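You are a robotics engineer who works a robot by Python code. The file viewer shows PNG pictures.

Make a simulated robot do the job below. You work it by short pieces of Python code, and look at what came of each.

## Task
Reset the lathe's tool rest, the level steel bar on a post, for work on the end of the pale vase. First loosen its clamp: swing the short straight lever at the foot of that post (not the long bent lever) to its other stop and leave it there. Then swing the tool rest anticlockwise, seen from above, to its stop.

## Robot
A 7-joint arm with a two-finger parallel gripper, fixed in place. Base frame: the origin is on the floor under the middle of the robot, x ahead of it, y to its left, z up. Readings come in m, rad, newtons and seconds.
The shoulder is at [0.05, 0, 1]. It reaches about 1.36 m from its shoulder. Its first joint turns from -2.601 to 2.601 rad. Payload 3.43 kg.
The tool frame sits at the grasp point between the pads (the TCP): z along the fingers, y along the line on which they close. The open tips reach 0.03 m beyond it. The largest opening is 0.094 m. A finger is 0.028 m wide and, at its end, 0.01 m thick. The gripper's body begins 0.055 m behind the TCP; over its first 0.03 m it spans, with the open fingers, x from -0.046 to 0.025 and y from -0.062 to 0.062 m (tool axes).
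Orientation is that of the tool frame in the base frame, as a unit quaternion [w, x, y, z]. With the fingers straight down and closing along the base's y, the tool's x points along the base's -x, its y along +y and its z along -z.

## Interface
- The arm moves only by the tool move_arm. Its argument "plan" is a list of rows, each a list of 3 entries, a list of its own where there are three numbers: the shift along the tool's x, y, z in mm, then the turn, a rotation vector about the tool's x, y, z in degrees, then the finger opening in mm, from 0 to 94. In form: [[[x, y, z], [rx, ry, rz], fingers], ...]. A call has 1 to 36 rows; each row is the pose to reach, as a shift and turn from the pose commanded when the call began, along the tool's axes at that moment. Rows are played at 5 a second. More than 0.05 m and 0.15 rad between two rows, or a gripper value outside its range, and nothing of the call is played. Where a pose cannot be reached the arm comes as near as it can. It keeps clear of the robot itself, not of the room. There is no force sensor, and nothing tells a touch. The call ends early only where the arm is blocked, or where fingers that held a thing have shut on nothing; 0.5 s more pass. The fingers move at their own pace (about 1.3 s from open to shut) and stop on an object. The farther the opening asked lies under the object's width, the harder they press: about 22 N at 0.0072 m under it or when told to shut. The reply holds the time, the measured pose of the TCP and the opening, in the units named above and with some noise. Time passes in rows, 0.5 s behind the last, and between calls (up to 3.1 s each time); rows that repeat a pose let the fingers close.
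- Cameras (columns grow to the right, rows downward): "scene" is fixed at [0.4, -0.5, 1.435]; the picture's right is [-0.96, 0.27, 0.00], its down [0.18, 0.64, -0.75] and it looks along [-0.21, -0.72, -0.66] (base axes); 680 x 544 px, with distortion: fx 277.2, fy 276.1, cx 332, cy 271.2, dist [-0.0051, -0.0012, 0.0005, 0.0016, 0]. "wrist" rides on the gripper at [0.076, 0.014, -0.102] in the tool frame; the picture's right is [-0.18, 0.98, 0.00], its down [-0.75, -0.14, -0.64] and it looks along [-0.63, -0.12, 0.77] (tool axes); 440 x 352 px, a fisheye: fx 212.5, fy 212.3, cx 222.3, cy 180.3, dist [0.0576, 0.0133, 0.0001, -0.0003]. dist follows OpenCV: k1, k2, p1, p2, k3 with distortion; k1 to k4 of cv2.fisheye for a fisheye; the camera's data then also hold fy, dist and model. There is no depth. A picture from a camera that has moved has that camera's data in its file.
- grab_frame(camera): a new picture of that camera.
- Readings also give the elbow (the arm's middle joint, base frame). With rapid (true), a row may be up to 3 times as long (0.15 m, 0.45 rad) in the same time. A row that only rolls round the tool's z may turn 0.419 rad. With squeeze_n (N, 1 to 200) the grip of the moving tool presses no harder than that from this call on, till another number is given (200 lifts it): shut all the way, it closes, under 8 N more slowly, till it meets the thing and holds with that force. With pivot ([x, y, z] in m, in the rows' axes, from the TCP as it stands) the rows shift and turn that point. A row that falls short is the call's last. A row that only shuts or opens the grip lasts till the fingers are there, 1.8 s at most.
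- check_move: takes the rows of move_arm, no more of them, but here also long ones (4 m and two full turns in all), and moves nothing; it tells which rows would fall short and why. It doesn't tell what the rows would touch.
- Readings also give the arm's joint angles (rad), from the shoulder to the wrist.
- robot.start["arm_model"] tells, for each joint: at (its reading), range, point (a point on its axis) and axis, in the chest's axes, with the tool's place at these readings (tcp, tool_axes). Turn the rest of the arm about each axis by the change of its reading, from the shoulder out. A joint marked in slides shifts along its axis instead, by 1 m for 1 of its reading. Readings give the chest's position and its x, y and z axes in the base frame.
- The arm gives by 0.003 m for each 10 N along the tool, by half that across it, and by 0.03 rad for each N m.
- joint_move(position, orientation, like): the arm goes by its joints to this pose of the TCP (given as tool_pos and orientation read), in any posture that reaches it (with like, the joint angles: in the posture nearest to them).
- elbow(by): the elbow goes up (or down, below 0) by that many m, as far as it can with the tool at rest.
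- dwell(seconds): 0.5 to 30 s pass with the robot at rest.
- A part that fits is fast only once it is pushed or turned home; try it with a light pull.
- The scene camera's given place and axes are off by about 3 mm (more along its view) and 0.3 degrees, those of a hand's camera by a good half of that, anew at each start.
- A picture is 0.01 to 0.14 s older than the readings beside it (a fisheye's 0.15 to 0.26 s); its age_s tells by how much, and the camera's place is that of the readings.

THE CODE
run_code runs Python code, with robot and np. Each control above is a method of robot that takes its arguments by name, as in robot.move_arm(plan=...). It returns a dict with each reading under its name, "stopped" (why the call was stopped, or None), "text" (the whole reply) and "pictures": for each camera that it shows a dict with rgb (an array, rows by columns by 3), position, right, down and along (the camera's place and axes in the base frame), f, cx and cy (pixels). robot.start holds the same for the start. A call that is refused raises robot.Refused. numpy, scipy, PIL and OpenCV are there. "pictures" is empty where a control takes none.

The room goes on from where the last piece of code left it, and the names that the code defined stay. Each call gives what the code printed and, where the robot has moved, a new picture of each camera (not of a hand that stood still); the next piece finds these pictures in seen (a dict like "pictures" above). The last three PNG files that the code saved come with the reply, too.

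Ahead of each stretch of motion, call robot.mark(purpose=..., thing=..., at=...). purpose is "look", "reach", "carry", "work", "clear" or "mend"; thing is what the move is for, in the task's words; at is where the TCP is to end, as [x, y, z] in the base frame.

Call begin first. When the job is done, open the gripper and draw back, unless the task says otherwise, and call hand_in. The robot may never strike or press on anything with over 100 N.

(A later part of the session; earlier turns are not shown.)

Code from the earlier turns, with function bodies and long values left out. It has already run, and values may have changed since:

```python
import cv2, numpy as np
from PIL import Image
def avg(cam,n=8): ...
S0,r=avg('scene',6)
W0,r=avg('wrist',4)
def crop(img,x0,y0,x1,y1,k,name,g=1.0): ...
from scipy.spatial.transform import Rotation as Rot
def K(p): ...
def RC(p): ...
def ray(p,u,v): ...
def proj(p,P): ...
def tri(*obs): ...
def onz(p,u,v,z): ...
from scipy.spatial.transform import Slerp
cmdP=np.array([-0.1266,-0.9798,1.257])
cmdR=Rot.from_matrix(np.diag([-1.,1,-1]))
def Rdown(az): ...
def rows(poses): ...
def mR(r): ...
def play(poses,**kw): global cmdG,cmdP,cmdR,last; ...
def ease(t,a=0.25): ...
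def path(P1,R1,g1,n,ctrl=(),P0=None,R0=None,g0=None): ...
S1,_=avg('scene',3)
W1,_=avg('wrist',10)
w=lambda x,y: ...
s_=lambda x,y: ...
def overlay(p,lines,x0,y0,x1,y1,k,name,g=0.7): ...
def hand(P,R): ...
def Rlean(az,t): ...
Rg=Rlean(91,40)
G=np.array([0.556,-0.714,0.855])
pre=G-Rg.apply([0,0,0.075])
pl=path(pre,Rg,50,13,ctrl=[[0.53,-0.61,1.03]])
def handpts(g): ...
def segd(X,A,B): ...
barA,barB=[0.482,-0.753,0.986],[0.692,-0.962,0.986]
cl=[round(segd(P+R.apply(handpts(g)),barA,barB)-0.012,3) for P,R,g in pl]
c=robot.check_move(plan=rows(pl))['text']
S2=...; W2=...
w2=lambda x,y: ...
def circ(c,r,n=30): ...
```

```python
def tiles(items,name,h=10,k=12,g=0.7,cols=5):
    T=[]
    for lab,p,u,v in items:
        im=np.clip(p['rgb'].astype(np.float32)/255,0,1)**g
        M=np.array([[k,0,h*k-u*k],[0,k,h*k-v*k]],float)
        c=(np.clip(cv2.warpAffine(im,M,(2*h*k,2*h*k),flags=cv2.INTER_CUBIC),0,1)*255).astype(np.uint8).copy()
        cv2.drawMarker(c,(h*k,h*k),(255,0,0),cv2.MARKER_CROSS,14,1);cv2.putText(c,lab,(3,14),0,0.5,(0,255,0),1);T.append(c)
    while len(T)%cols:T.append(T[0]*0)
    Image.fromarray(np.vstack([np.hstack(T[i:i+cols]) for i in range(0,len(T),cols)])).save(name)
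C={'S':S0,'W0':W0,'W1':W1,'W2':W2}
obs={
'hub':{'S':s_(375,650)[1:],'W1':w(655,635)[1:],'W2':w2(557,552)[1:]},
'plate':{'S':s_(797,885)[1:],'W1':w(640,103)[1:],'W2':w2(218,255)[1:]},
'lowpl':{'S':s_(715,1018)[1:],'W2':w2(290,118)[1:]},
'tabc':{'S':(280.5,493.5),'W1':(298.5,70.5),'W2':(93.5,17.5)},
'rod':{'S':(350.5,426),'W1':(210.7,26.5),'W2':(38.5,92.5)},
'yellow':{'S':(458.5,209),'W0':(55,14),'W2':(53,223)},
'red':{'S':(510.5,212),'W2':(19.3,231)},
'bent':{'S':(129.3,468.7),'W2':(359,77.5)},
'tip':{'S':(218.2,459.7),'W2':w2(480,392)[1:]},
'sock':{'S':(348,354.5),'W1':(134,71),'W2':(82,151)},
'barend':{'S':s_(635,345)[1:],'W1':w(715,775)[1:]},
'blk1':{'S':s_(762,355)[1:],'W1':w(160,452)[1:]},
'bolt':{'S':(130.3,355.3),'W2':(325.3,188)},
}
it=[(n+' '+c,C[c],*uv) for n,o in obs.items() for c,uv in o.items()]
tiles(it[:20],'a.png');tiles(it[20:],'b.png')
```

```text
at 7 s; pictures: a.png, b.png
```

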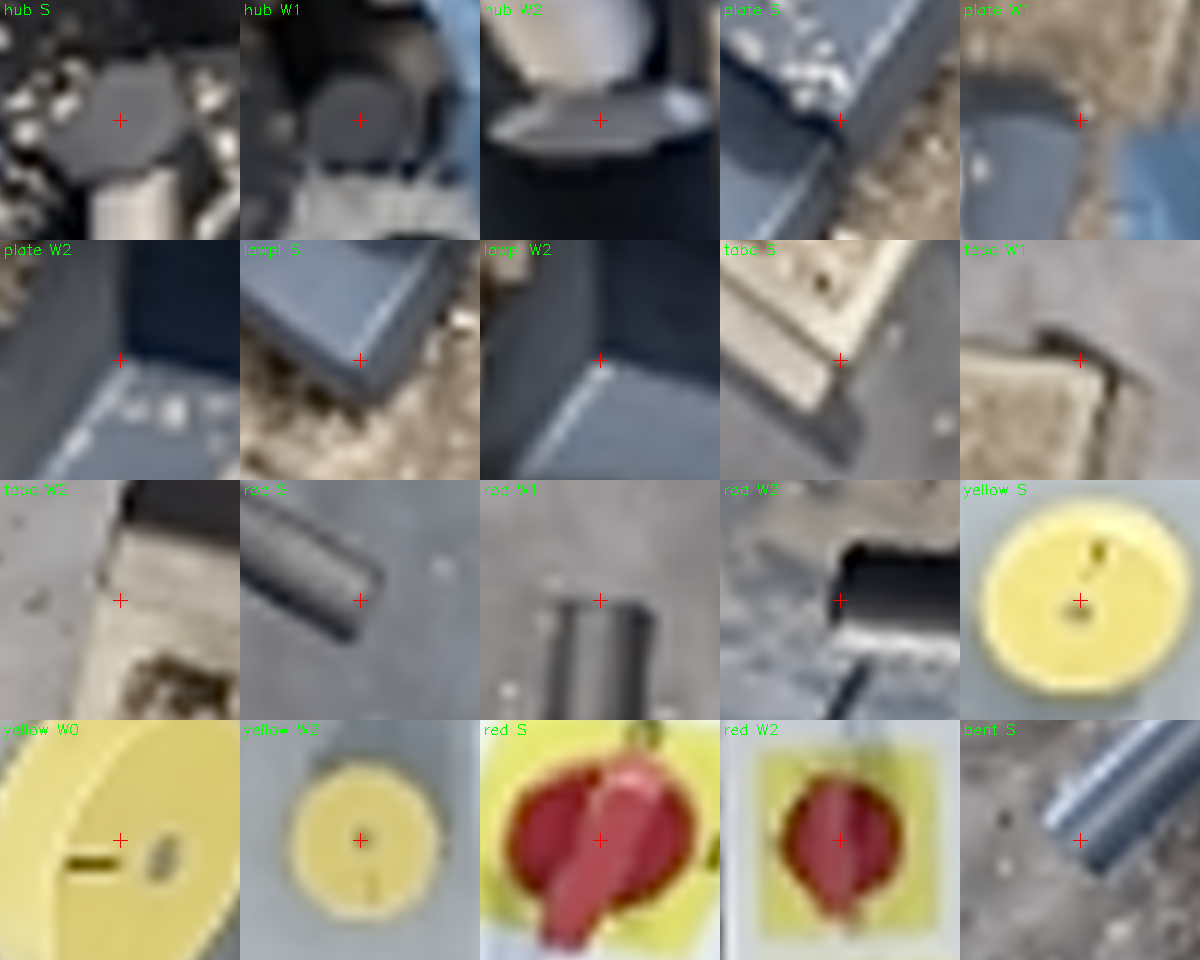

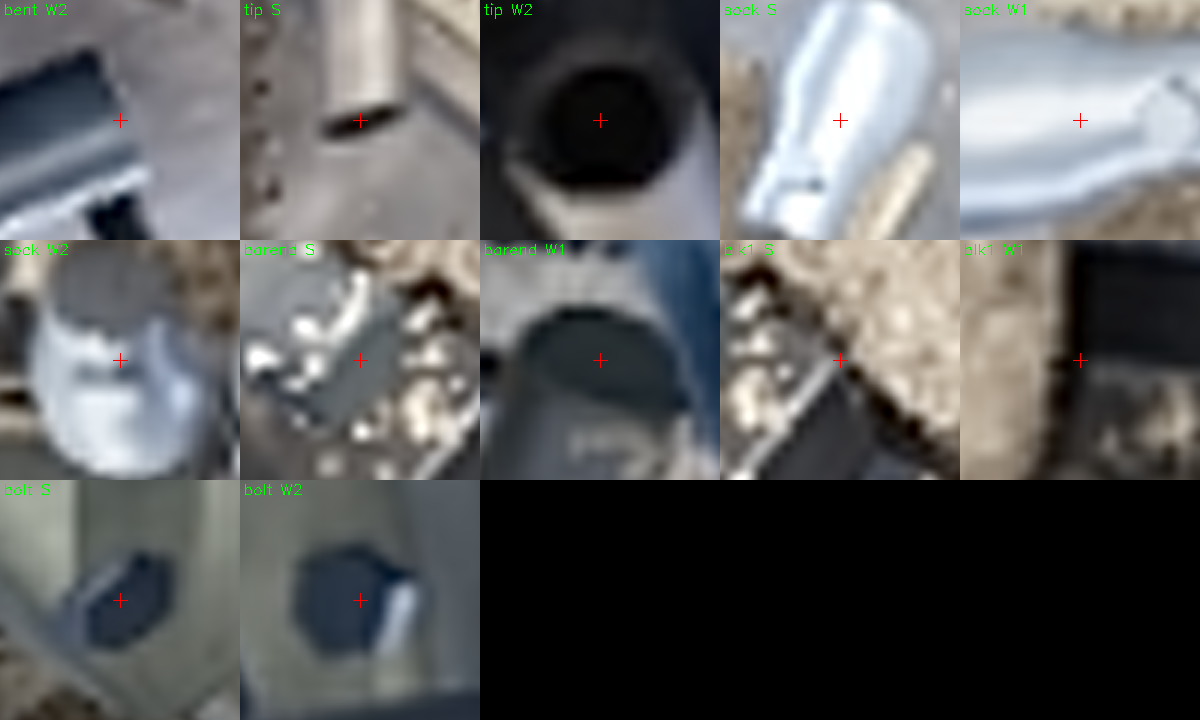

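```python
from scipy.optimize import least_squares
obs['tabc']={'S':(280.5,493.7),'W1':(301,71.2),'W2':(92.3,16.3)}
obs['rod']={'S':(351.3,426.6),'W1':(210.9,26.5),'W2':(38.6,92.0)}
obs['yellow']={'S':(458.3,209.9),'W0':(58.5,15.6),'W2':(53.3,222.8)}
obs['bent']={'S':(128.6,469.4),'W2':(359,77)}
obs['bolt']={'S':(131,355.4),'W2':(323.8,188)}
obs['hub']['W1']=(285.1,168.3)
obs.pop('sock',None)
# average the wrist pose readings
pp=[robot.grab_frame(camera='wrist')['pictures']['wrist'] for i in range(6)]
print(np.array([p['position'] for p in pp]))
def adj(p,d):
    q=dict(p);R=RC(p);U,_,V=np.linalg.svd(R);R=U@V;q['position']=p['position']+R@d[:3];R2=R@Rot.from_rotvec(d[3:6]).as_matrix()
    q['right'],q['down'],q['along']=R2.T;return q
def BA():
    names=list(obs);cn=list(C)
    X0=np.concatenate([tri(*[(C[c],*uv) for c,uv in obs[n].items()])[0] for n in names])
    nc=len(cn)
    def cams(x):
        return {c:adj(C[c],x[6*i:6*i+6]+(x[6*nc:6*nc+6] if c!='S' else 0)) for i,c in enumerate(cn)}
    def res(x):
        cc=cams(x);X=x[6*nc+6:].reshape(-1,3);r=[]
        for n,P in zip(names,X):
            for c,uv in obs[n].items(): r+=list((proj(cc[c],P)[0]-uv)/0.5)
        for i,c in enumerate(cn):
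            sg=[.003,.003,.006,.005,.005,.005] if c=='S' else [.0007]*3+[.002]*3
            r+=list(x[6*i:6*i+6]/sg)
        r+=list(x[6*nc:6*nc+6]/np.array([.002,.002,.003,.003,.003,.003]))
        return np.array(r)
    o=least_squares(res,np.concatenate([np.zeros(6*nc+6),X0]),loss='soft_l1',f_scale=2,x_scale=0.003)
    cc=cams(o.x);X=dict(zip(names,o.x[6*nc+6:].reshape(-1,3)))
    print(o.cost,o.x[:6*nc+6].reshape(-1,6))
    for n in names: print(n,X[n],{c:np.round(proj(cc[c],X[n])[0]-uv,1).tolist() for c,uv in obs[n].items()})
    return cc,X,o.x[6*nc:6*nc+6],o.x[:6]
cc,X,dW,dS=BA()
print('root',tri((cc['S'],*s_(386,705)[1:]),(cc['W2'],*w2(549,512)[1:])))
print('collar',tri((cc['W1'],*w(445,770)[1:]),(cc['S'],*s_(412,418)[1:]),(cc['W2'],*w2(543,675)[1:])))
```

```text
[[ 0.5676 -0.5398  0.9406]
 [ 0.5676 -0.5398  0.9406]
 [ 0.5676 -0.5398  0.9406]
 [ 0.5676 -0.5398  0.9406]
 [ 0.5676 -0.5398  0.9406]
 [ 0.5676 -0.5398  0.9406]]
29.380546634656582 [[ 0.0013  0.0005  0.0065 -0.0004  0.0024 -0.0017]
 [ 0.0001 -0.0002 -0.0001  0.0006  0.0001  0.0008]
 [-0.0002 -0.      0.0003 -0.0005 -0.0014  0.0006]
 [ 0.0003  0.0003 -0.0003 -0.0006  0.0033 -0.0013]
 [ 0.0011  0.0011 -0.0002 -0.0009  0.0033  0.0003]]
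hub [ 0.5478 -0.7677  0.8774] {'S': [0.1, -0.2], 'W1': [0.1, -0.4], 'W2': [0.2, 0.1]}
plate [ 0.4859 -0.7255  0.8112] {'S': [-1.1, 2.1], 'W1': [-4.2, 0.5], 'W2': [-0.5, 0.1]}
lowpl [ 0.5059 -0.7187  0.7842] {'S': [-0.2, -0.1], 'W2': [-0.1, -0.0]}
tabc [ 0.4595 -0.6394  0.758 ] {'S': [0.3, -0.3], 'W1': [0.2, 0.5], 'W2': [-0.1, -0.2]}
rod [ 0.2855 -0.7236  0.7323] {'S': [0.3, -0.2], 'W1': [0.3, -0.2], 'W2': [0.3, 0.0]}
yellow [-0.3385 -1.2943  0.8981] {'S': [-0.1, 0.1], 'W0': [0.1, -0.2], 'W2': [0.4, 0.3]}
red [-0.4654 -1.1806  0.9315] {'S': [0.1, 0.1], 'W2': [0.2, 0.0]}
bent [ 0.728  -0.7443  0.8025] {'S': [0.2, -0.1], 'W2': [0.2, -0.0]}
tip [ 0.5457 -0.6917  0.8712] {'S': [0.3, 0.1], 'W2': [0.1, 0.0]}
barend [ 0.4765 -0.7499  0.9944] {'S': [-0.1, -0.1], 'W1': [0.0, -0.1]}
blk1 [ 0.4777 -0.8264  0.8414] {'S': [-0.1, -0.1], 'W1': [0.0, -0.1]}
bolt [ 0.7159 -0.9237  0.9123] {'S': [-0.1, 0.0], 'W2': [-0.1, -0.0]}
root (array([ 0.5477, -0.7597,  0.8704]), [0.0001, 0.0001])
collar (array([ 0.5361, -0.8062,  0.8962]), [0.0036, 0.0042, 0.0019])
at 7 s; pictures: none, as the robot has not moved
```

```python
obs['plate'].pop('W1');obs['plate']['S']=(259,440)
H=np.array([0.5478,-0.7677,0.871]); az0=91.6
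def lever(az,rad=0.056,t=40,back=0.003):
    a=np.radians(az);R=Rlean(az,t)
    return H+rad*np.array([np.cos(a),np.sin(a),0])-R.apply([0,0,back]),R
P,R=lever(az0)
robot.mark(purpose='reach',thing='short straight clamp lever',at=[float(v) for v in P])
pl=path(P,R,32,6,ctrl=[P-R.apply([0,0,0.04])])+[(P,R,0)]
r=play(pl)
W3,_=avg('wrist',4); S3,_=avg('scene',3)
L=[(np.array([H,X['tip']]),(255,0,0)),(circ(X['hub'],0.01),(0,255,0))]
overlay(adj(W3,dW),L,120,70,320,230,5,'a.png',0.6)
overlay(adj(S3,dS),L,150,370,290,510,6,'b.png',0.6)
```

```text
clock: 9.2
tool_pos: [0.545, -0.709, 0.8737]
orientation: [0.244, 0.655, 0.674, -0.239]
grip_width: 0.0173
joint angles: [0.867, 1.606, 0.131, 0.131, -0.475, -1.077, 0.787]
elbow: [0.4786, -0.5053, 1.0246]
joints allow a turn about the tool's z of: [2.094, -3.665]
chest position: [0.0004, -0.0006, 1.0004]
chest axes: [[1.0, 0.0, 0.0], [0.0, 1.0, 0.0], [0.0, 0.0, 1.0]]
stopped None err mm [-1.1825  0.7942  0.4019] deg [ 0.0525  0.1466 -0.0147]
at 9 s; pictures: scene, wrist, a.png, b.png
```

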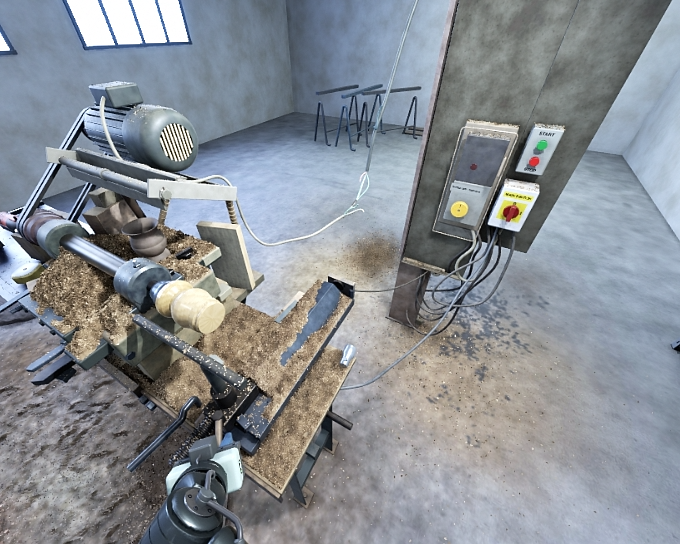

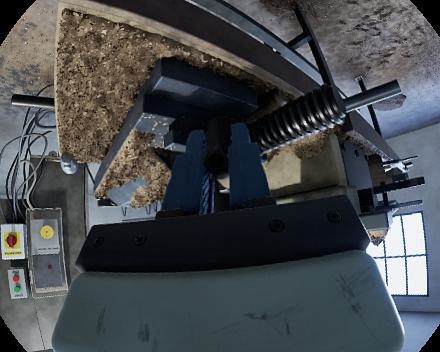

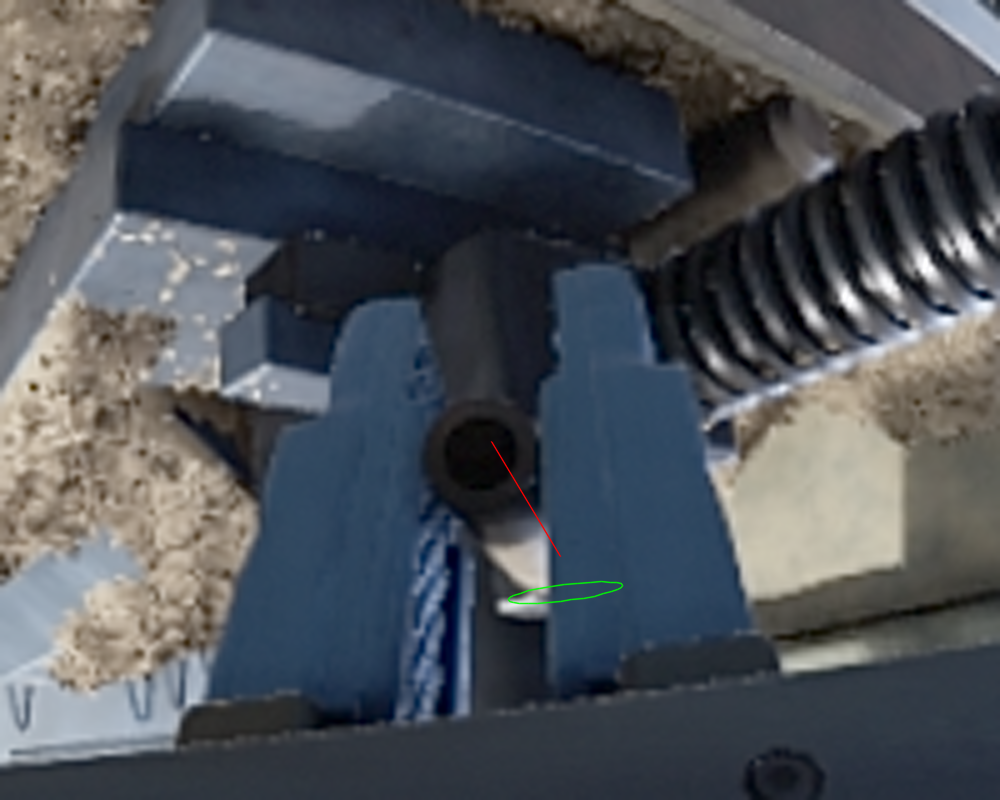

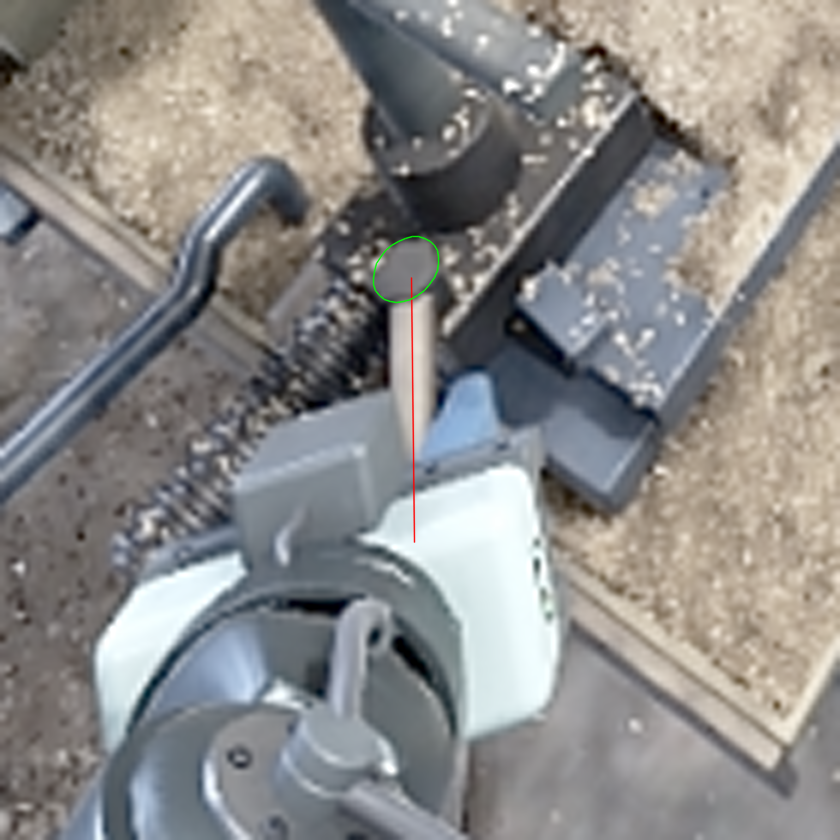

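```python
W3b,r_=avg('wrist',6); S3b,_=avg('scene',3)
print({k:v for k,v in r_.items() if k!='pictures'})
print(W3['position'],W3b['position'],cmdP+cmdR.apply([0.076,0.014,-0.102]))
def pad(P,R,g):
    return [(P+R.apply([[-.014,s*g/2,-.03],[.014,s*g/2,-.03],[.014,s*g/2,0],[.007,s*g/2,.02],[-.007,s*g/2,.02],[-.014,s*g/2,0],[-.014,s*g/2,-.03]]),(255,255,0)) for s in(-1,1)]
overlay(adj(W3b,dW),L+pad(np.array(last['tool_pos']),mR(last),0.0173),170,100,280,220,8,'a.png',0.5)
crop(W3['rgb'],170,100,280,220,8,'b.png',0.5)
```

```text
{'stopped': None, 'text': 'taken', 'taken': ''}
[ 0.5555 -0.5847  0.902 ] [ 0.5555 -0.5847  0.902 ] [ 0.5567 -0.5857  0.9026]
at 9 s; pictures: a.png, b.png
```

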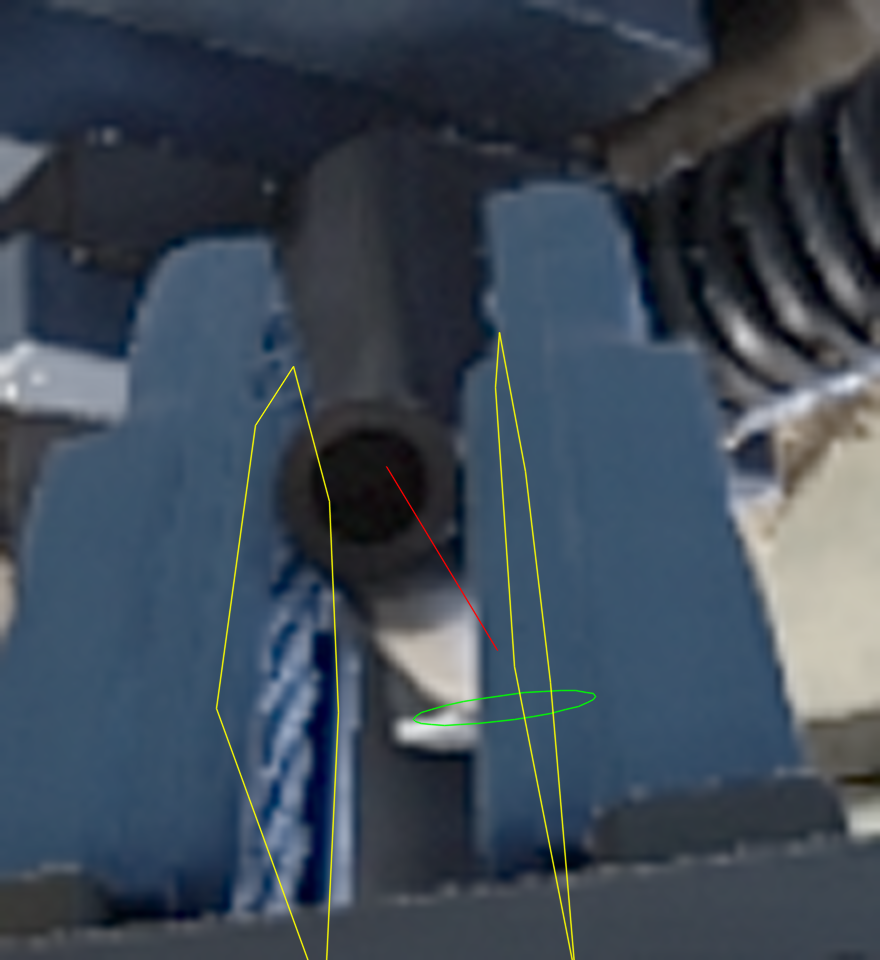

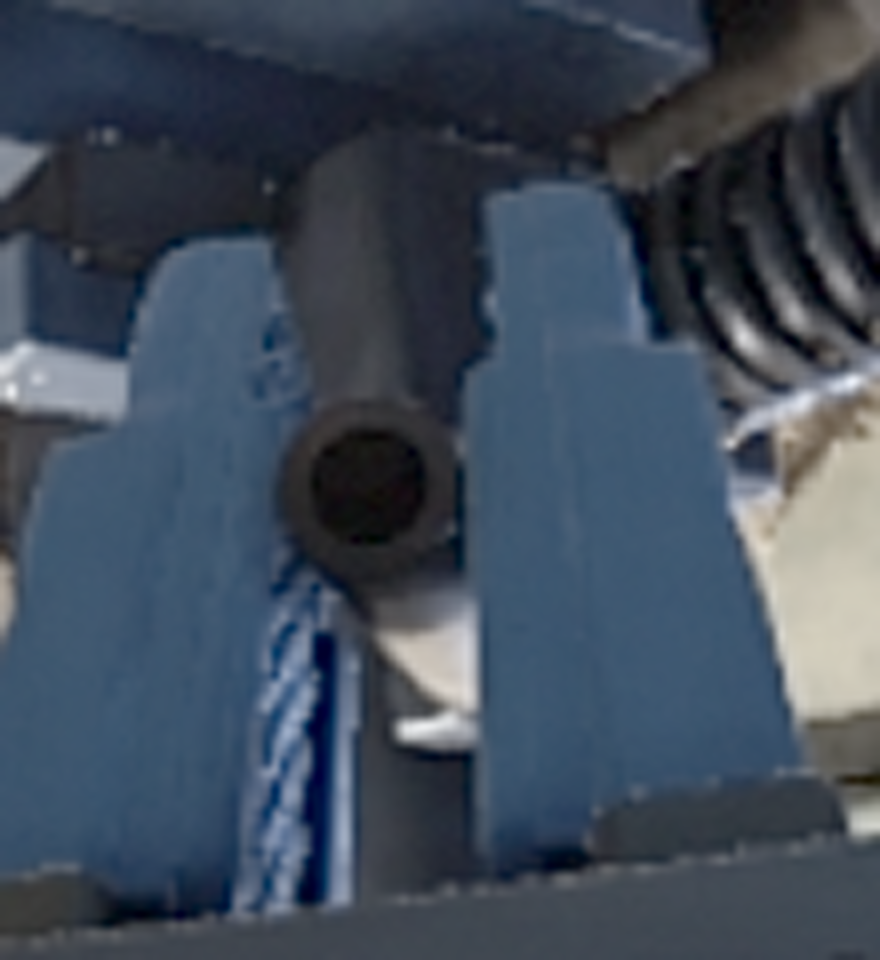

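```python
azL=az0
def swing(az1,n):
    global azL
    pl=[(*lever(azL+(az1-azL)*min(1,ease(i/n))),0) for i in range(1,n+1)]
    r=play(pl); azL=az1
    e=cmdR.inv().apply(np.array(r['tool_pos'])-cmdP)*1000
    d=np.array(r['tool_pos'])-H
    print('cmd az',az1,'meas az',np.degrees(np.arctan2(d[1],d[0])),'tool err',e)
    return r
robot.mark(purpose='work',thing='short straight clamp lever',at=[float(v) for v in lever(az0+5)[0]])
r=swing(az0+5,2)
W4,_=avg('wrist',4); S4,_=avg('scene',3)
def levL(az,col): return (np.array([H,H+0.076*np.array([np.cos(np.radians(az)),np.sin(np.radians(az)),0])]),col)
crop(W4['rgb'],170,100,280,220,8,'a.png',0.5)
overlay(adj(S4,dS),[levL(az0,(255,0,0)),levL(azL,(0,255,0))],180,390,260,470,10,'b.png',0.6)
```

```text
clock: 10.0
tool_pos: [0.5422, -0.7106, 0.8732]
orientation: [0.254, 0.626, 0.701, -0.229]
grip_width: 0.0173
joint angles: [0.883, 1.606, 0.127, 0.127, -0.422, -1.035, 0.686]
elbow: [0.4663, -0.5028, 1.0224]
joints allow a turn about the tool's z of: [2.269, -3.665]
chest position: [0.0005, -0.0005, 1.0004]
chest axes: [[1.0, 0.0001, -0.0001], [-0.0001, 1.0, -0.0001], [0.0001, 0.0001, 1.0]]
stopped None err mm [ 1.0581 -0.4445 -0.0981] deg [-0.0109  0.1746 -0.1939]
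cmd az 96.6 meas az 95.60128810627293 tool err [-0.3683  1.      0.4371]
at 10 s; pictures: scene, wrist, a.png, b.png
```

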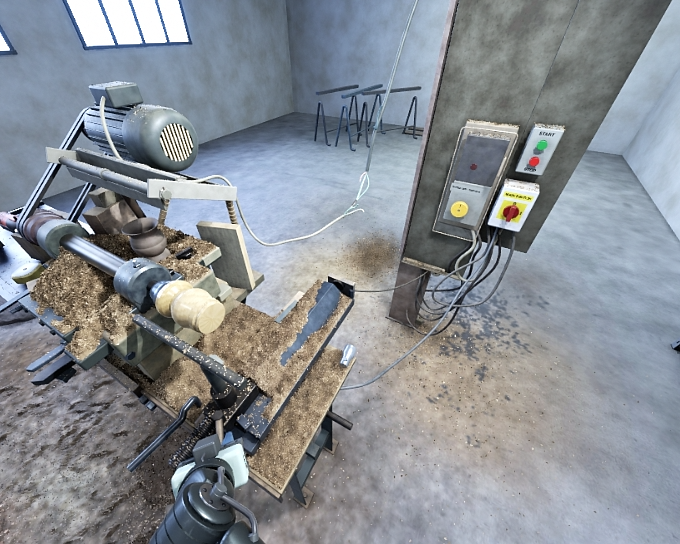

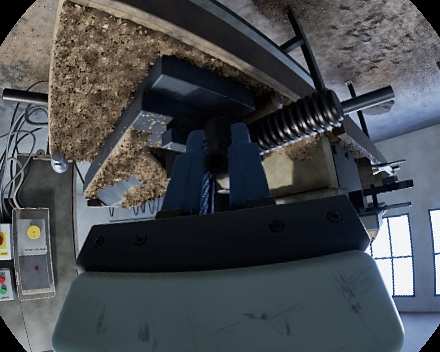

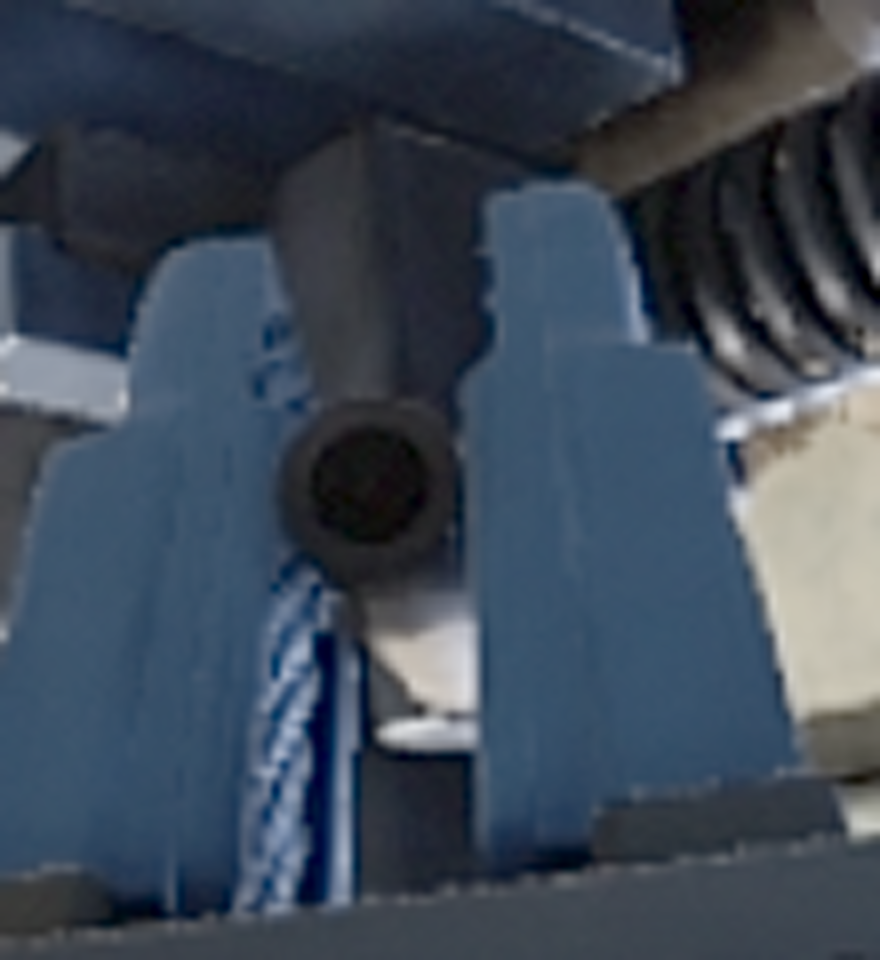

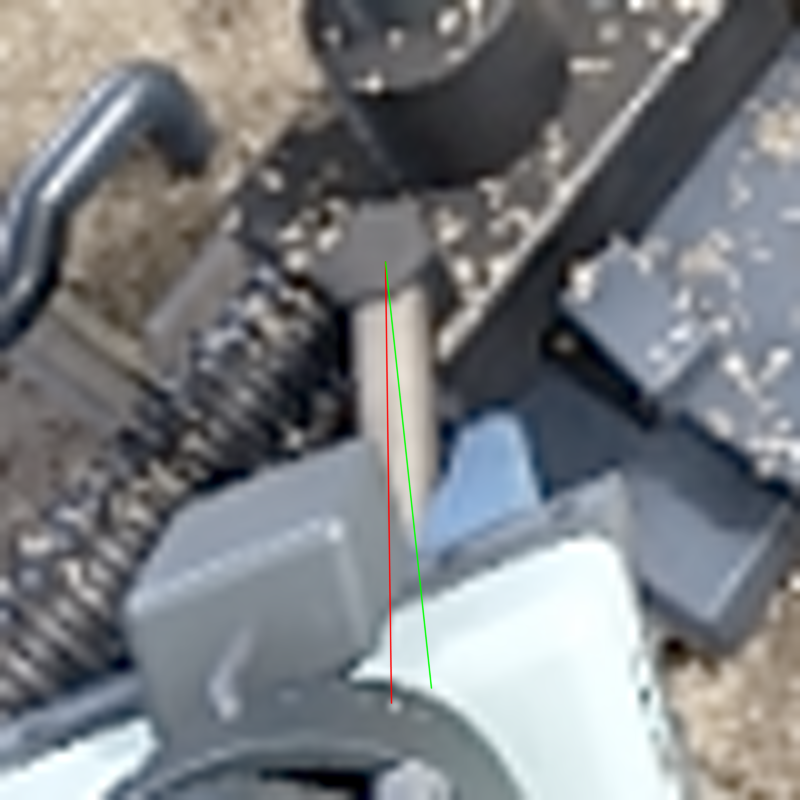

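```python
import io,contextlib
def q(f,*a,**k):
    with contextlib.redirect_stdout(io.StringIO()): return f(*a,**k)
barA,barB=[0.4765,-0.75,0.994],[0.68,-0.955,0.994]
print([round(float(segd(lever(a)[0]+lever(a)[1].apply(handpts(18)),barA,barB))-0.012,3) for a in range(90,220,10)])
robot.mark(purpose='work',thing='short straight clamp lever',at=[float(v) for v in lever(150)[0]])
log=[]
step=5
while azL<150:
    r=q(swing,azL+step,1)
    e=cmdR.inv().apply(np.array(r['tool_pos'])-cmdP)*1000; d=np.array(r['tool_pos'])-H
    print(round(azL,1),round(np.degrees(np.arctan2(d[1],d[0])),1),e,np.degrees((mR(r)*cmdR.inv()).as_rotvec()),r['grip_width'],r['stopped'],r['chest axes'][0])
    log.append(r)
    if r['stopped'] or e[1]>2.3 or np.linalg.norm(e)>4 or r['grip_width']>0.0185: break
    step=6.5
W4,_=avg('wrist',4); S4,_=avg('scene',3)
crop(W4['rgb'],170,100,280,220,8,'a.png',0.5)
overlay(adj(S4,dS),[levL(az0,(255,0,0)),levL(azL,(0,255,0))],190,385,280,475,10,'b.png',0.6)
```

```text
[0.051, 0.041, 0.033, 0.026, 0.019, 0.015, 0.01, 0.01, 0.009, 0.01, 0.014, 0.017, 0.025]
101.6 99.4 [-0.5635  2.2132 -0.0518] [-0.0009  0.1356 -0.0728] 0.0173 None [1.0, 0.0001, -0.0001]
108.1 107.4 [ 0.2401  0.7036 -0.0733] [ 0.0074  0.2099 -0.1548] 0.0173 None [1.0, 0.0, -0.0001]
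114.6 112.9 [ 1.8974  1.7179 -0.1586] [-0.0476  0.1457 -0.0746] 0.0172 None [1.0, 0.0001, -0.0001]
121.1 119.3 [ 0.455  1.907 -1.298] [0.0381 0.1135 0.1231] 0.0176 None [1.0, 0.0, -0.0001]
127.6 126.3 [ 1.0584  1.3802 -1.4127] [ 0.1142  0.043  -0.2268] 0.0172 None [1.0, 0.0001, -0.0001]
134.1 132.9 [0.6997 1.217  1.3685] [ 0.0652  0.0699 -0.307 ] 0.0172 None [1.0, 0.0001, 0.0]
140.6 139.4 [ 1.667   1.2012 -0.2264] [ 0.1676 -0.0887 -0.1026] 0.0172 None [1.0, 0.0, -0.0001]
147.1 145.2 [ 0.0758  1.882  -0.0661] [ 0.0894 -0.1457 -0.0569] 0.0172 None [1.0, 0.0, 0.0]
153.6 151.9 [ 1.8258  1.7385 -1.2734] [ 0.1997 -0.0835 -0.2329] 0.0172 None [1.0, 0.0, 0.0]
at 16 s; pictures: scene, wrist, a.png, b.png
```

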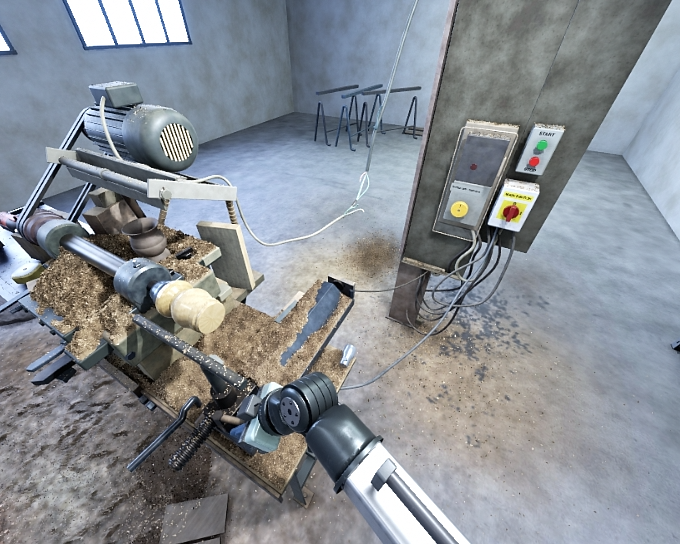

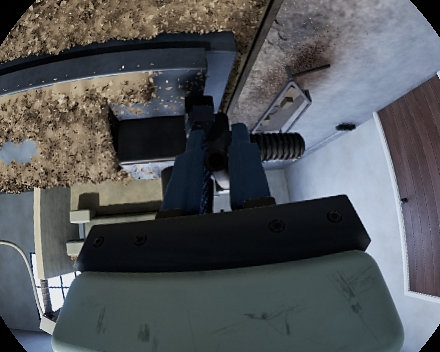

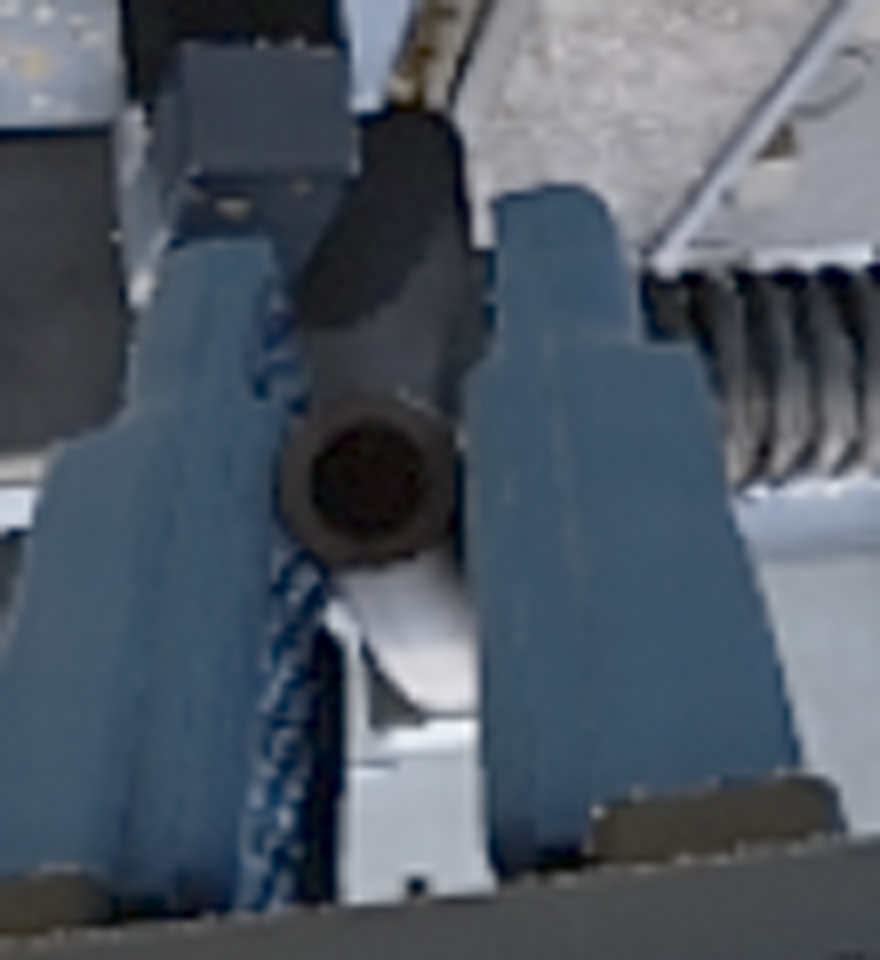

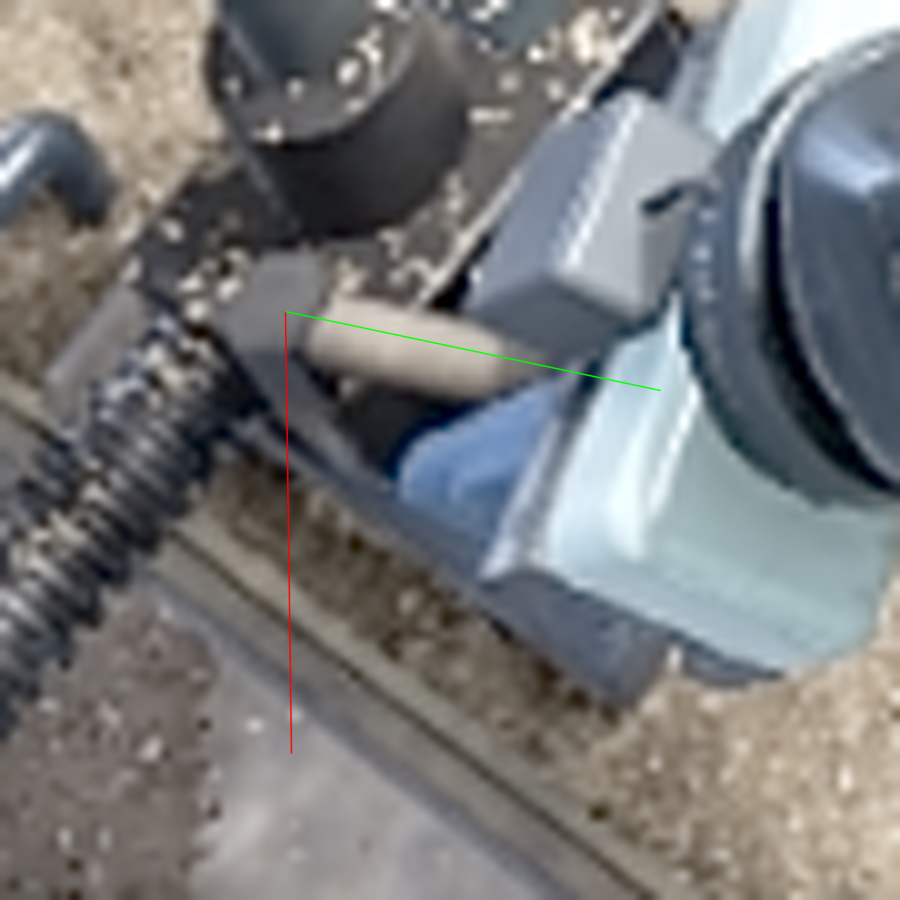

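```python
robot.mark(purpose='work',thing='short straight clamp lever',at=[float(v) for v in lever(184)[0]])
while azL<186:
    r=q(swing,azL+5.5,1)
    e=cmdR.inv().apply(np.array(r['tool_pos'])-cmdP)*1000; d=np.array(r['tool_pos'])-H
    print(round(azL,1),round(np.degrees(np.arctan2(d[1],d[0]))%360,1),e,np.degrees((mR(r)*cmdR.inv()).as_rotvec()),r['grip_width'],r['stopped'],r['chest axes'][0])
    log.append(r)
    if r['stopped'] or e[1]>2.7 or np.linalg.norm(e)>4 or r['grip_width']>0.0185: break
W5,_=avg('wrist',4); S5,_=avg('scene',3)
crop(W5['rgb'],170,100,280,220,8,'a.png',0.5)
overlay(adj(S5,dS),[levL(az0,(255,0,0)),levL(azL,(0,255,0))],190,365,290,465,9,'b.png',0.6)
```

```text
159.1 152.2 [ 1.1347  7.1351 -0.6935] [ 0.383  -0.226  -1.1534] 0.0191 None [1.0, 0.0001, -0.0002]
at 16 s; pictures: scene, wrist, a.png, b.png
```

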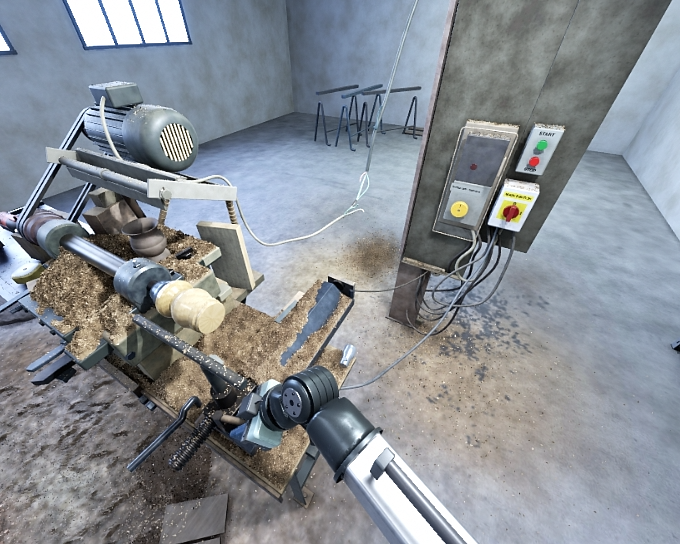

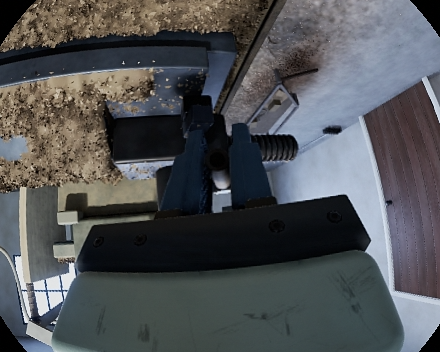

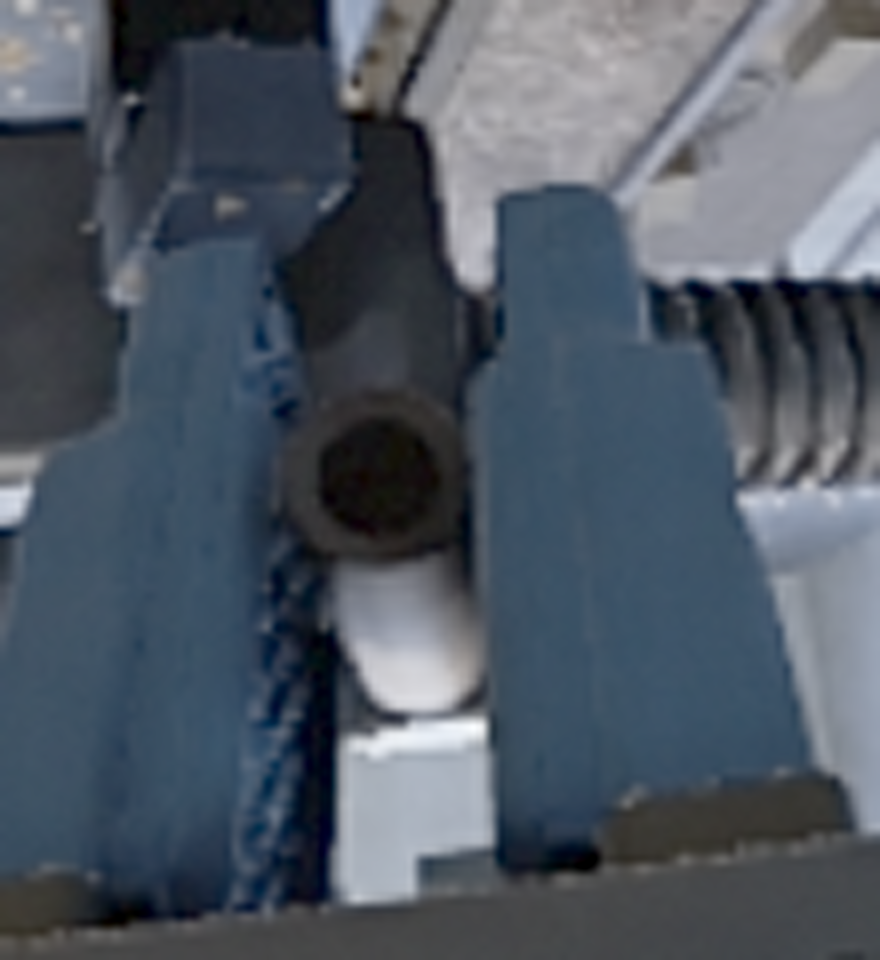

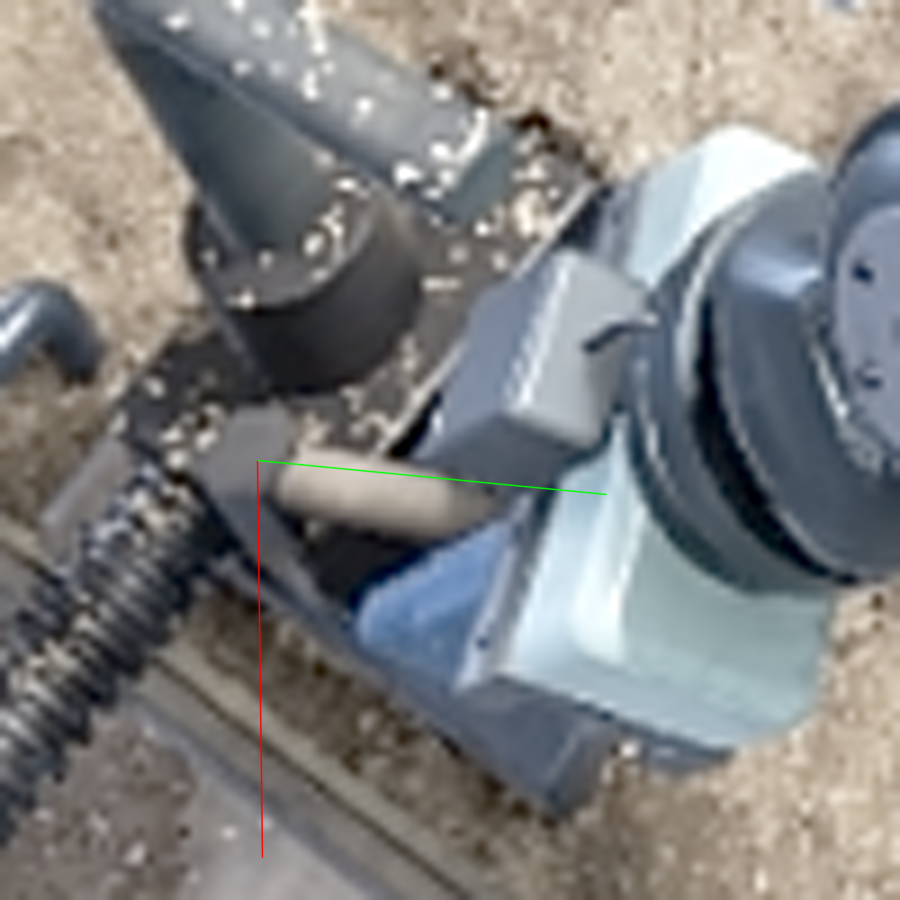

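```python
Sc,W1c,W2c=cc['S'],cc['W1'],cc['W2']
print('small block top',tri((Sc,*s_(648,795)[1:]),(W2c,*w2(333,367)[1:])))
zb=0.994
bL=onz(Sc,135,317,zb);bR=X['barend'];print(bL,bR,np.degrees(np.arctan2(*(bL-bR)[[1,0]])),np.linalg.norm(bL-bR))
for z in (0.99,1.01,1.03): print('vase end',onz(Sc,211,316.5,z),'belly',onz(Sc,190,307,z),'chuck',onz(Sc,150,287,z))
def cyl(p,A,B,r,col):
    A=np.array(A,float);B=np.array(B,float);d=(B-A)/np.linalg.norm(B-A)
    n=np.cross(d,A-p['position']);n/=np.linalg.norm(n);m=np.cross(d,n);a=np.linspace(0,2*np.pi,40)[:,None]
    t=np.linspace(0,1,12)[:,None]
    return [(A+(B-A)*t+s*r*n,col) for s in(-1,1)]+[(Q+r*(np.cos(a)*n+np.sin(a)*m),col) for Q in(A,B)]
PA=np.array([0.535,-0.808])
def model(p): return cyl(p,[*PA,0.841],[*PA,0.895],0.019,(255,0,0))+cyl(p,[*PA,0.895],[*PA,0.985],0.0115,(0,255,0))+cyl(p,bR,bL,0.0095,(255,255,0))
overlay(Sc,model(Sc),120,300,270,430,7,'a.png',0.55)
overlay(W1c,model(W1c),230,135,310,215,10,'b.png',0.5)
overlay(W2c,model(W2c),180,135,260,215,10,'c.png',0.5)
```

```text
small block top (array([ 0.5064, -0.744 ,  0.8347]), [0.0008, 0.0008])
[ 0.6792 -0.9515  0.994 ] [ 0.4765 -0.7499  0.9944] -44.848992158133576 0.2858970393043326
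vase end [ 0.5333 -0.9151  0.99  ] belly [ 0.5767 -0.9537  0.99  ] chuck [ 0.6696 -1.0418  0.99  ]
vase end [ 0.5271 -0.8964  1.01  ] belly [ 0.5686 -0.9333  1.01  ] chuck [ 0.6572 -1.0174  1.01  ]
vase end [ 0.521  -0.8777  1.03  ] belly [ 0.5604 -0.9129  1.03  ] chuck [ 0.6449 -0.993   1.03  ]
at 16 s; pictures: a.png, b.png, c.png
```

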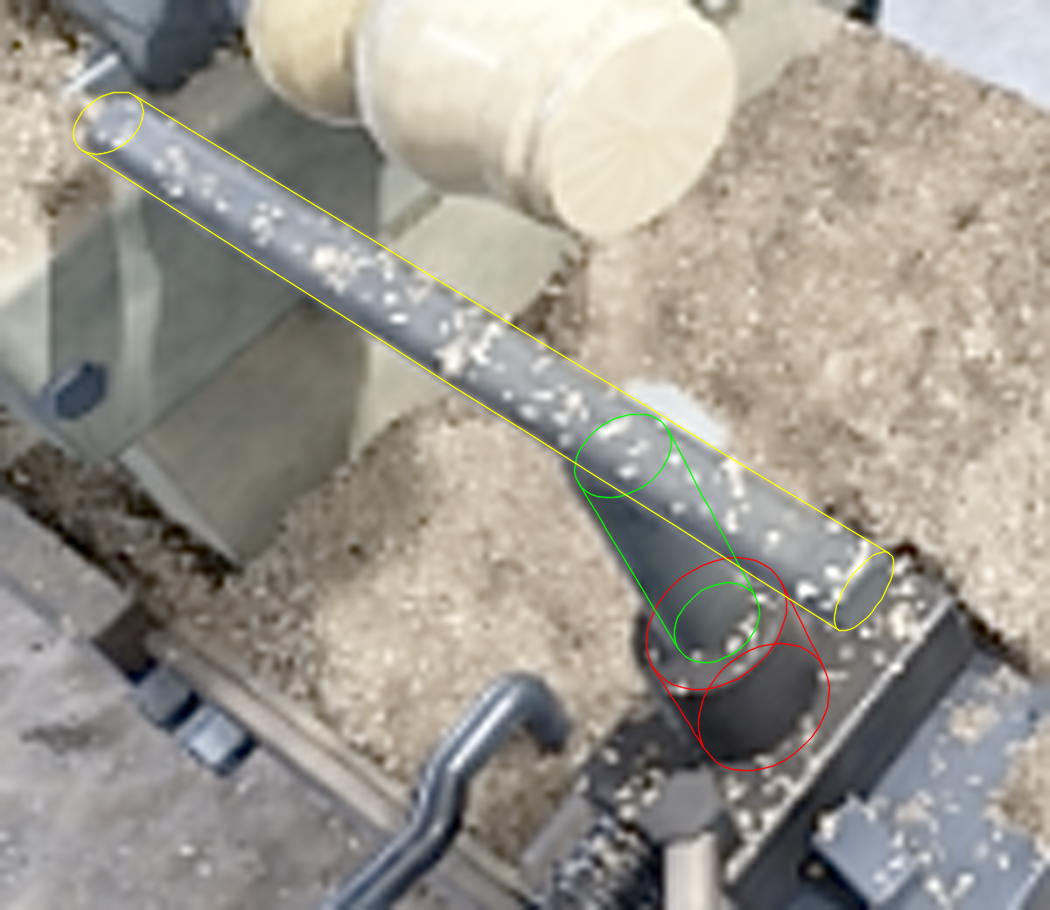

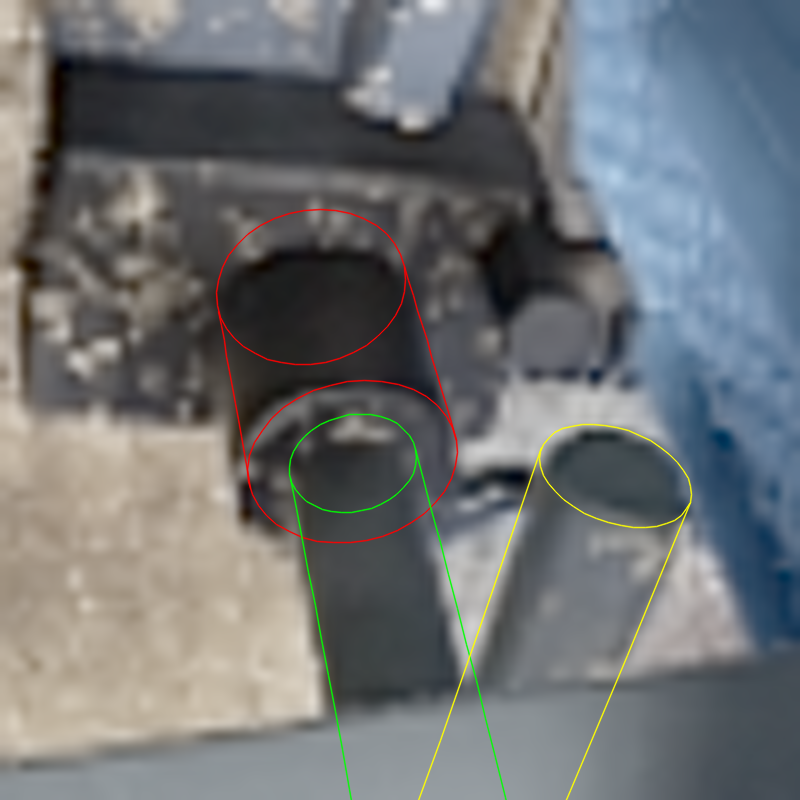

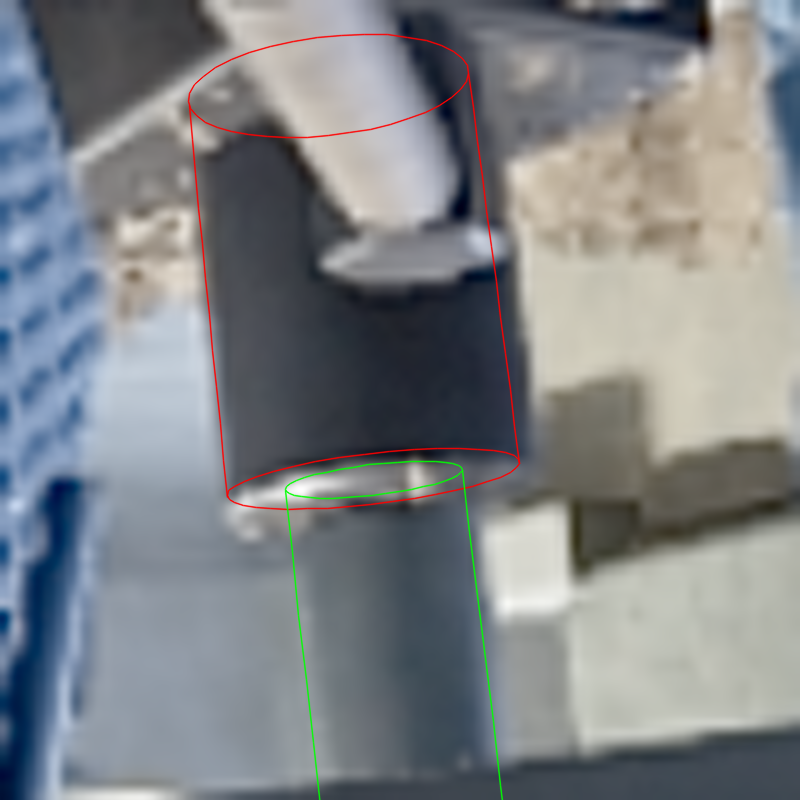

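```python
PA=np.array([0.5362,-0.8095]); b0=-44.85
def rest(th,rad=0.045,z=0.999):
    a=np.radians(b0+th); return np.array([PA[0]+rad*np.cos(a),PA[1]+rad*np.sin(a),z]),Rdown(b0+th+180)
P1,R1=lever(153)
P2=P1-R1.apply([0,0,0.045])+np.array([np.cos(np.radians(152)),np.sin(np.radians(152)),0])*0.006
Pg,Rg=rest(0); pre=Pg+[0,0,0.065]
rel=[(P1,R1,0),(P1,R1,45)]
away=[(P1+(P2-P1)*s,R1,45) for s in(0.12,0.48,1)]
def bez(pts,s):
    pts=[np.array(p,float) for p in pts]
    while len(pts)>1: pts=[a*(1-s)+b*s for a,b in zip(pts[:-1],pts[1:])]
    return pts[0]
cp=[P2,P2+(P2-P1)*2.6,[0.40,-0.69,1.14],pre]
ss=np.linspace(0,1,400);B=np.array([bez(cp,s) for s in ss]);ln=np.r_[0,np.cumsum(np.linalg.norm(np.diff(B,axis=0),axis=1))]
st=np.array([1]*10+[.8,.55,.25]);fr=np.cumsum(st)/st.sum();sl=Slerp([0,1],Rot.concatenate([R1,Rg]))
sm=lambda t:(lambda u:u*u*(3-2*u))(np.clip(t,0,1))
over=[(bez(cp,np.interp(f*ln[-1],ln,ss)),sl(float(sm((f-0.1)/0.9))),45) for f in fr]
pl=rel+away+over
cl=[round(float(segd(P+R.apply(handpts(max(g,18))),bR,bL))-0.0095,3) for P,R,g in pl];print(ln[-1],cl)
c=robot.check_move(plan=rows(pl))['text'];print(c)
if min(cl[4:])>0.02 and 'every row' in c:
    robot.mark(purpose='clear',thing='short straight clamp lever',at=[float(v) for v in P1])
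    r=play(rel)
    if r['grip_width']>0.035:
        robot.mark(purpose='reach',thing='tool rest',at=[float(v) for v in Pg])
        r=play(away+over)
        W6,_=avg('wrist',4); S6,_=avg('scene',3); W6c=adj(W6,dW)
        overlay(W6c,model(W6c)+[levL(151.6,(0,255,255))],80,0,380,230,4,'a.png',0.6)
```

```text
0.366577241739079 [0.013, 0.013, 0.013, 0.015, 0.017, 0.034, 0.046, 0.038, 0.038, 0.045, 0.052, 0.052, 0.052, 0.051, 0.047, 0.042, 0.038, 0.036]
every row is in reach
at 16 s; pictures: scene, wrist
```

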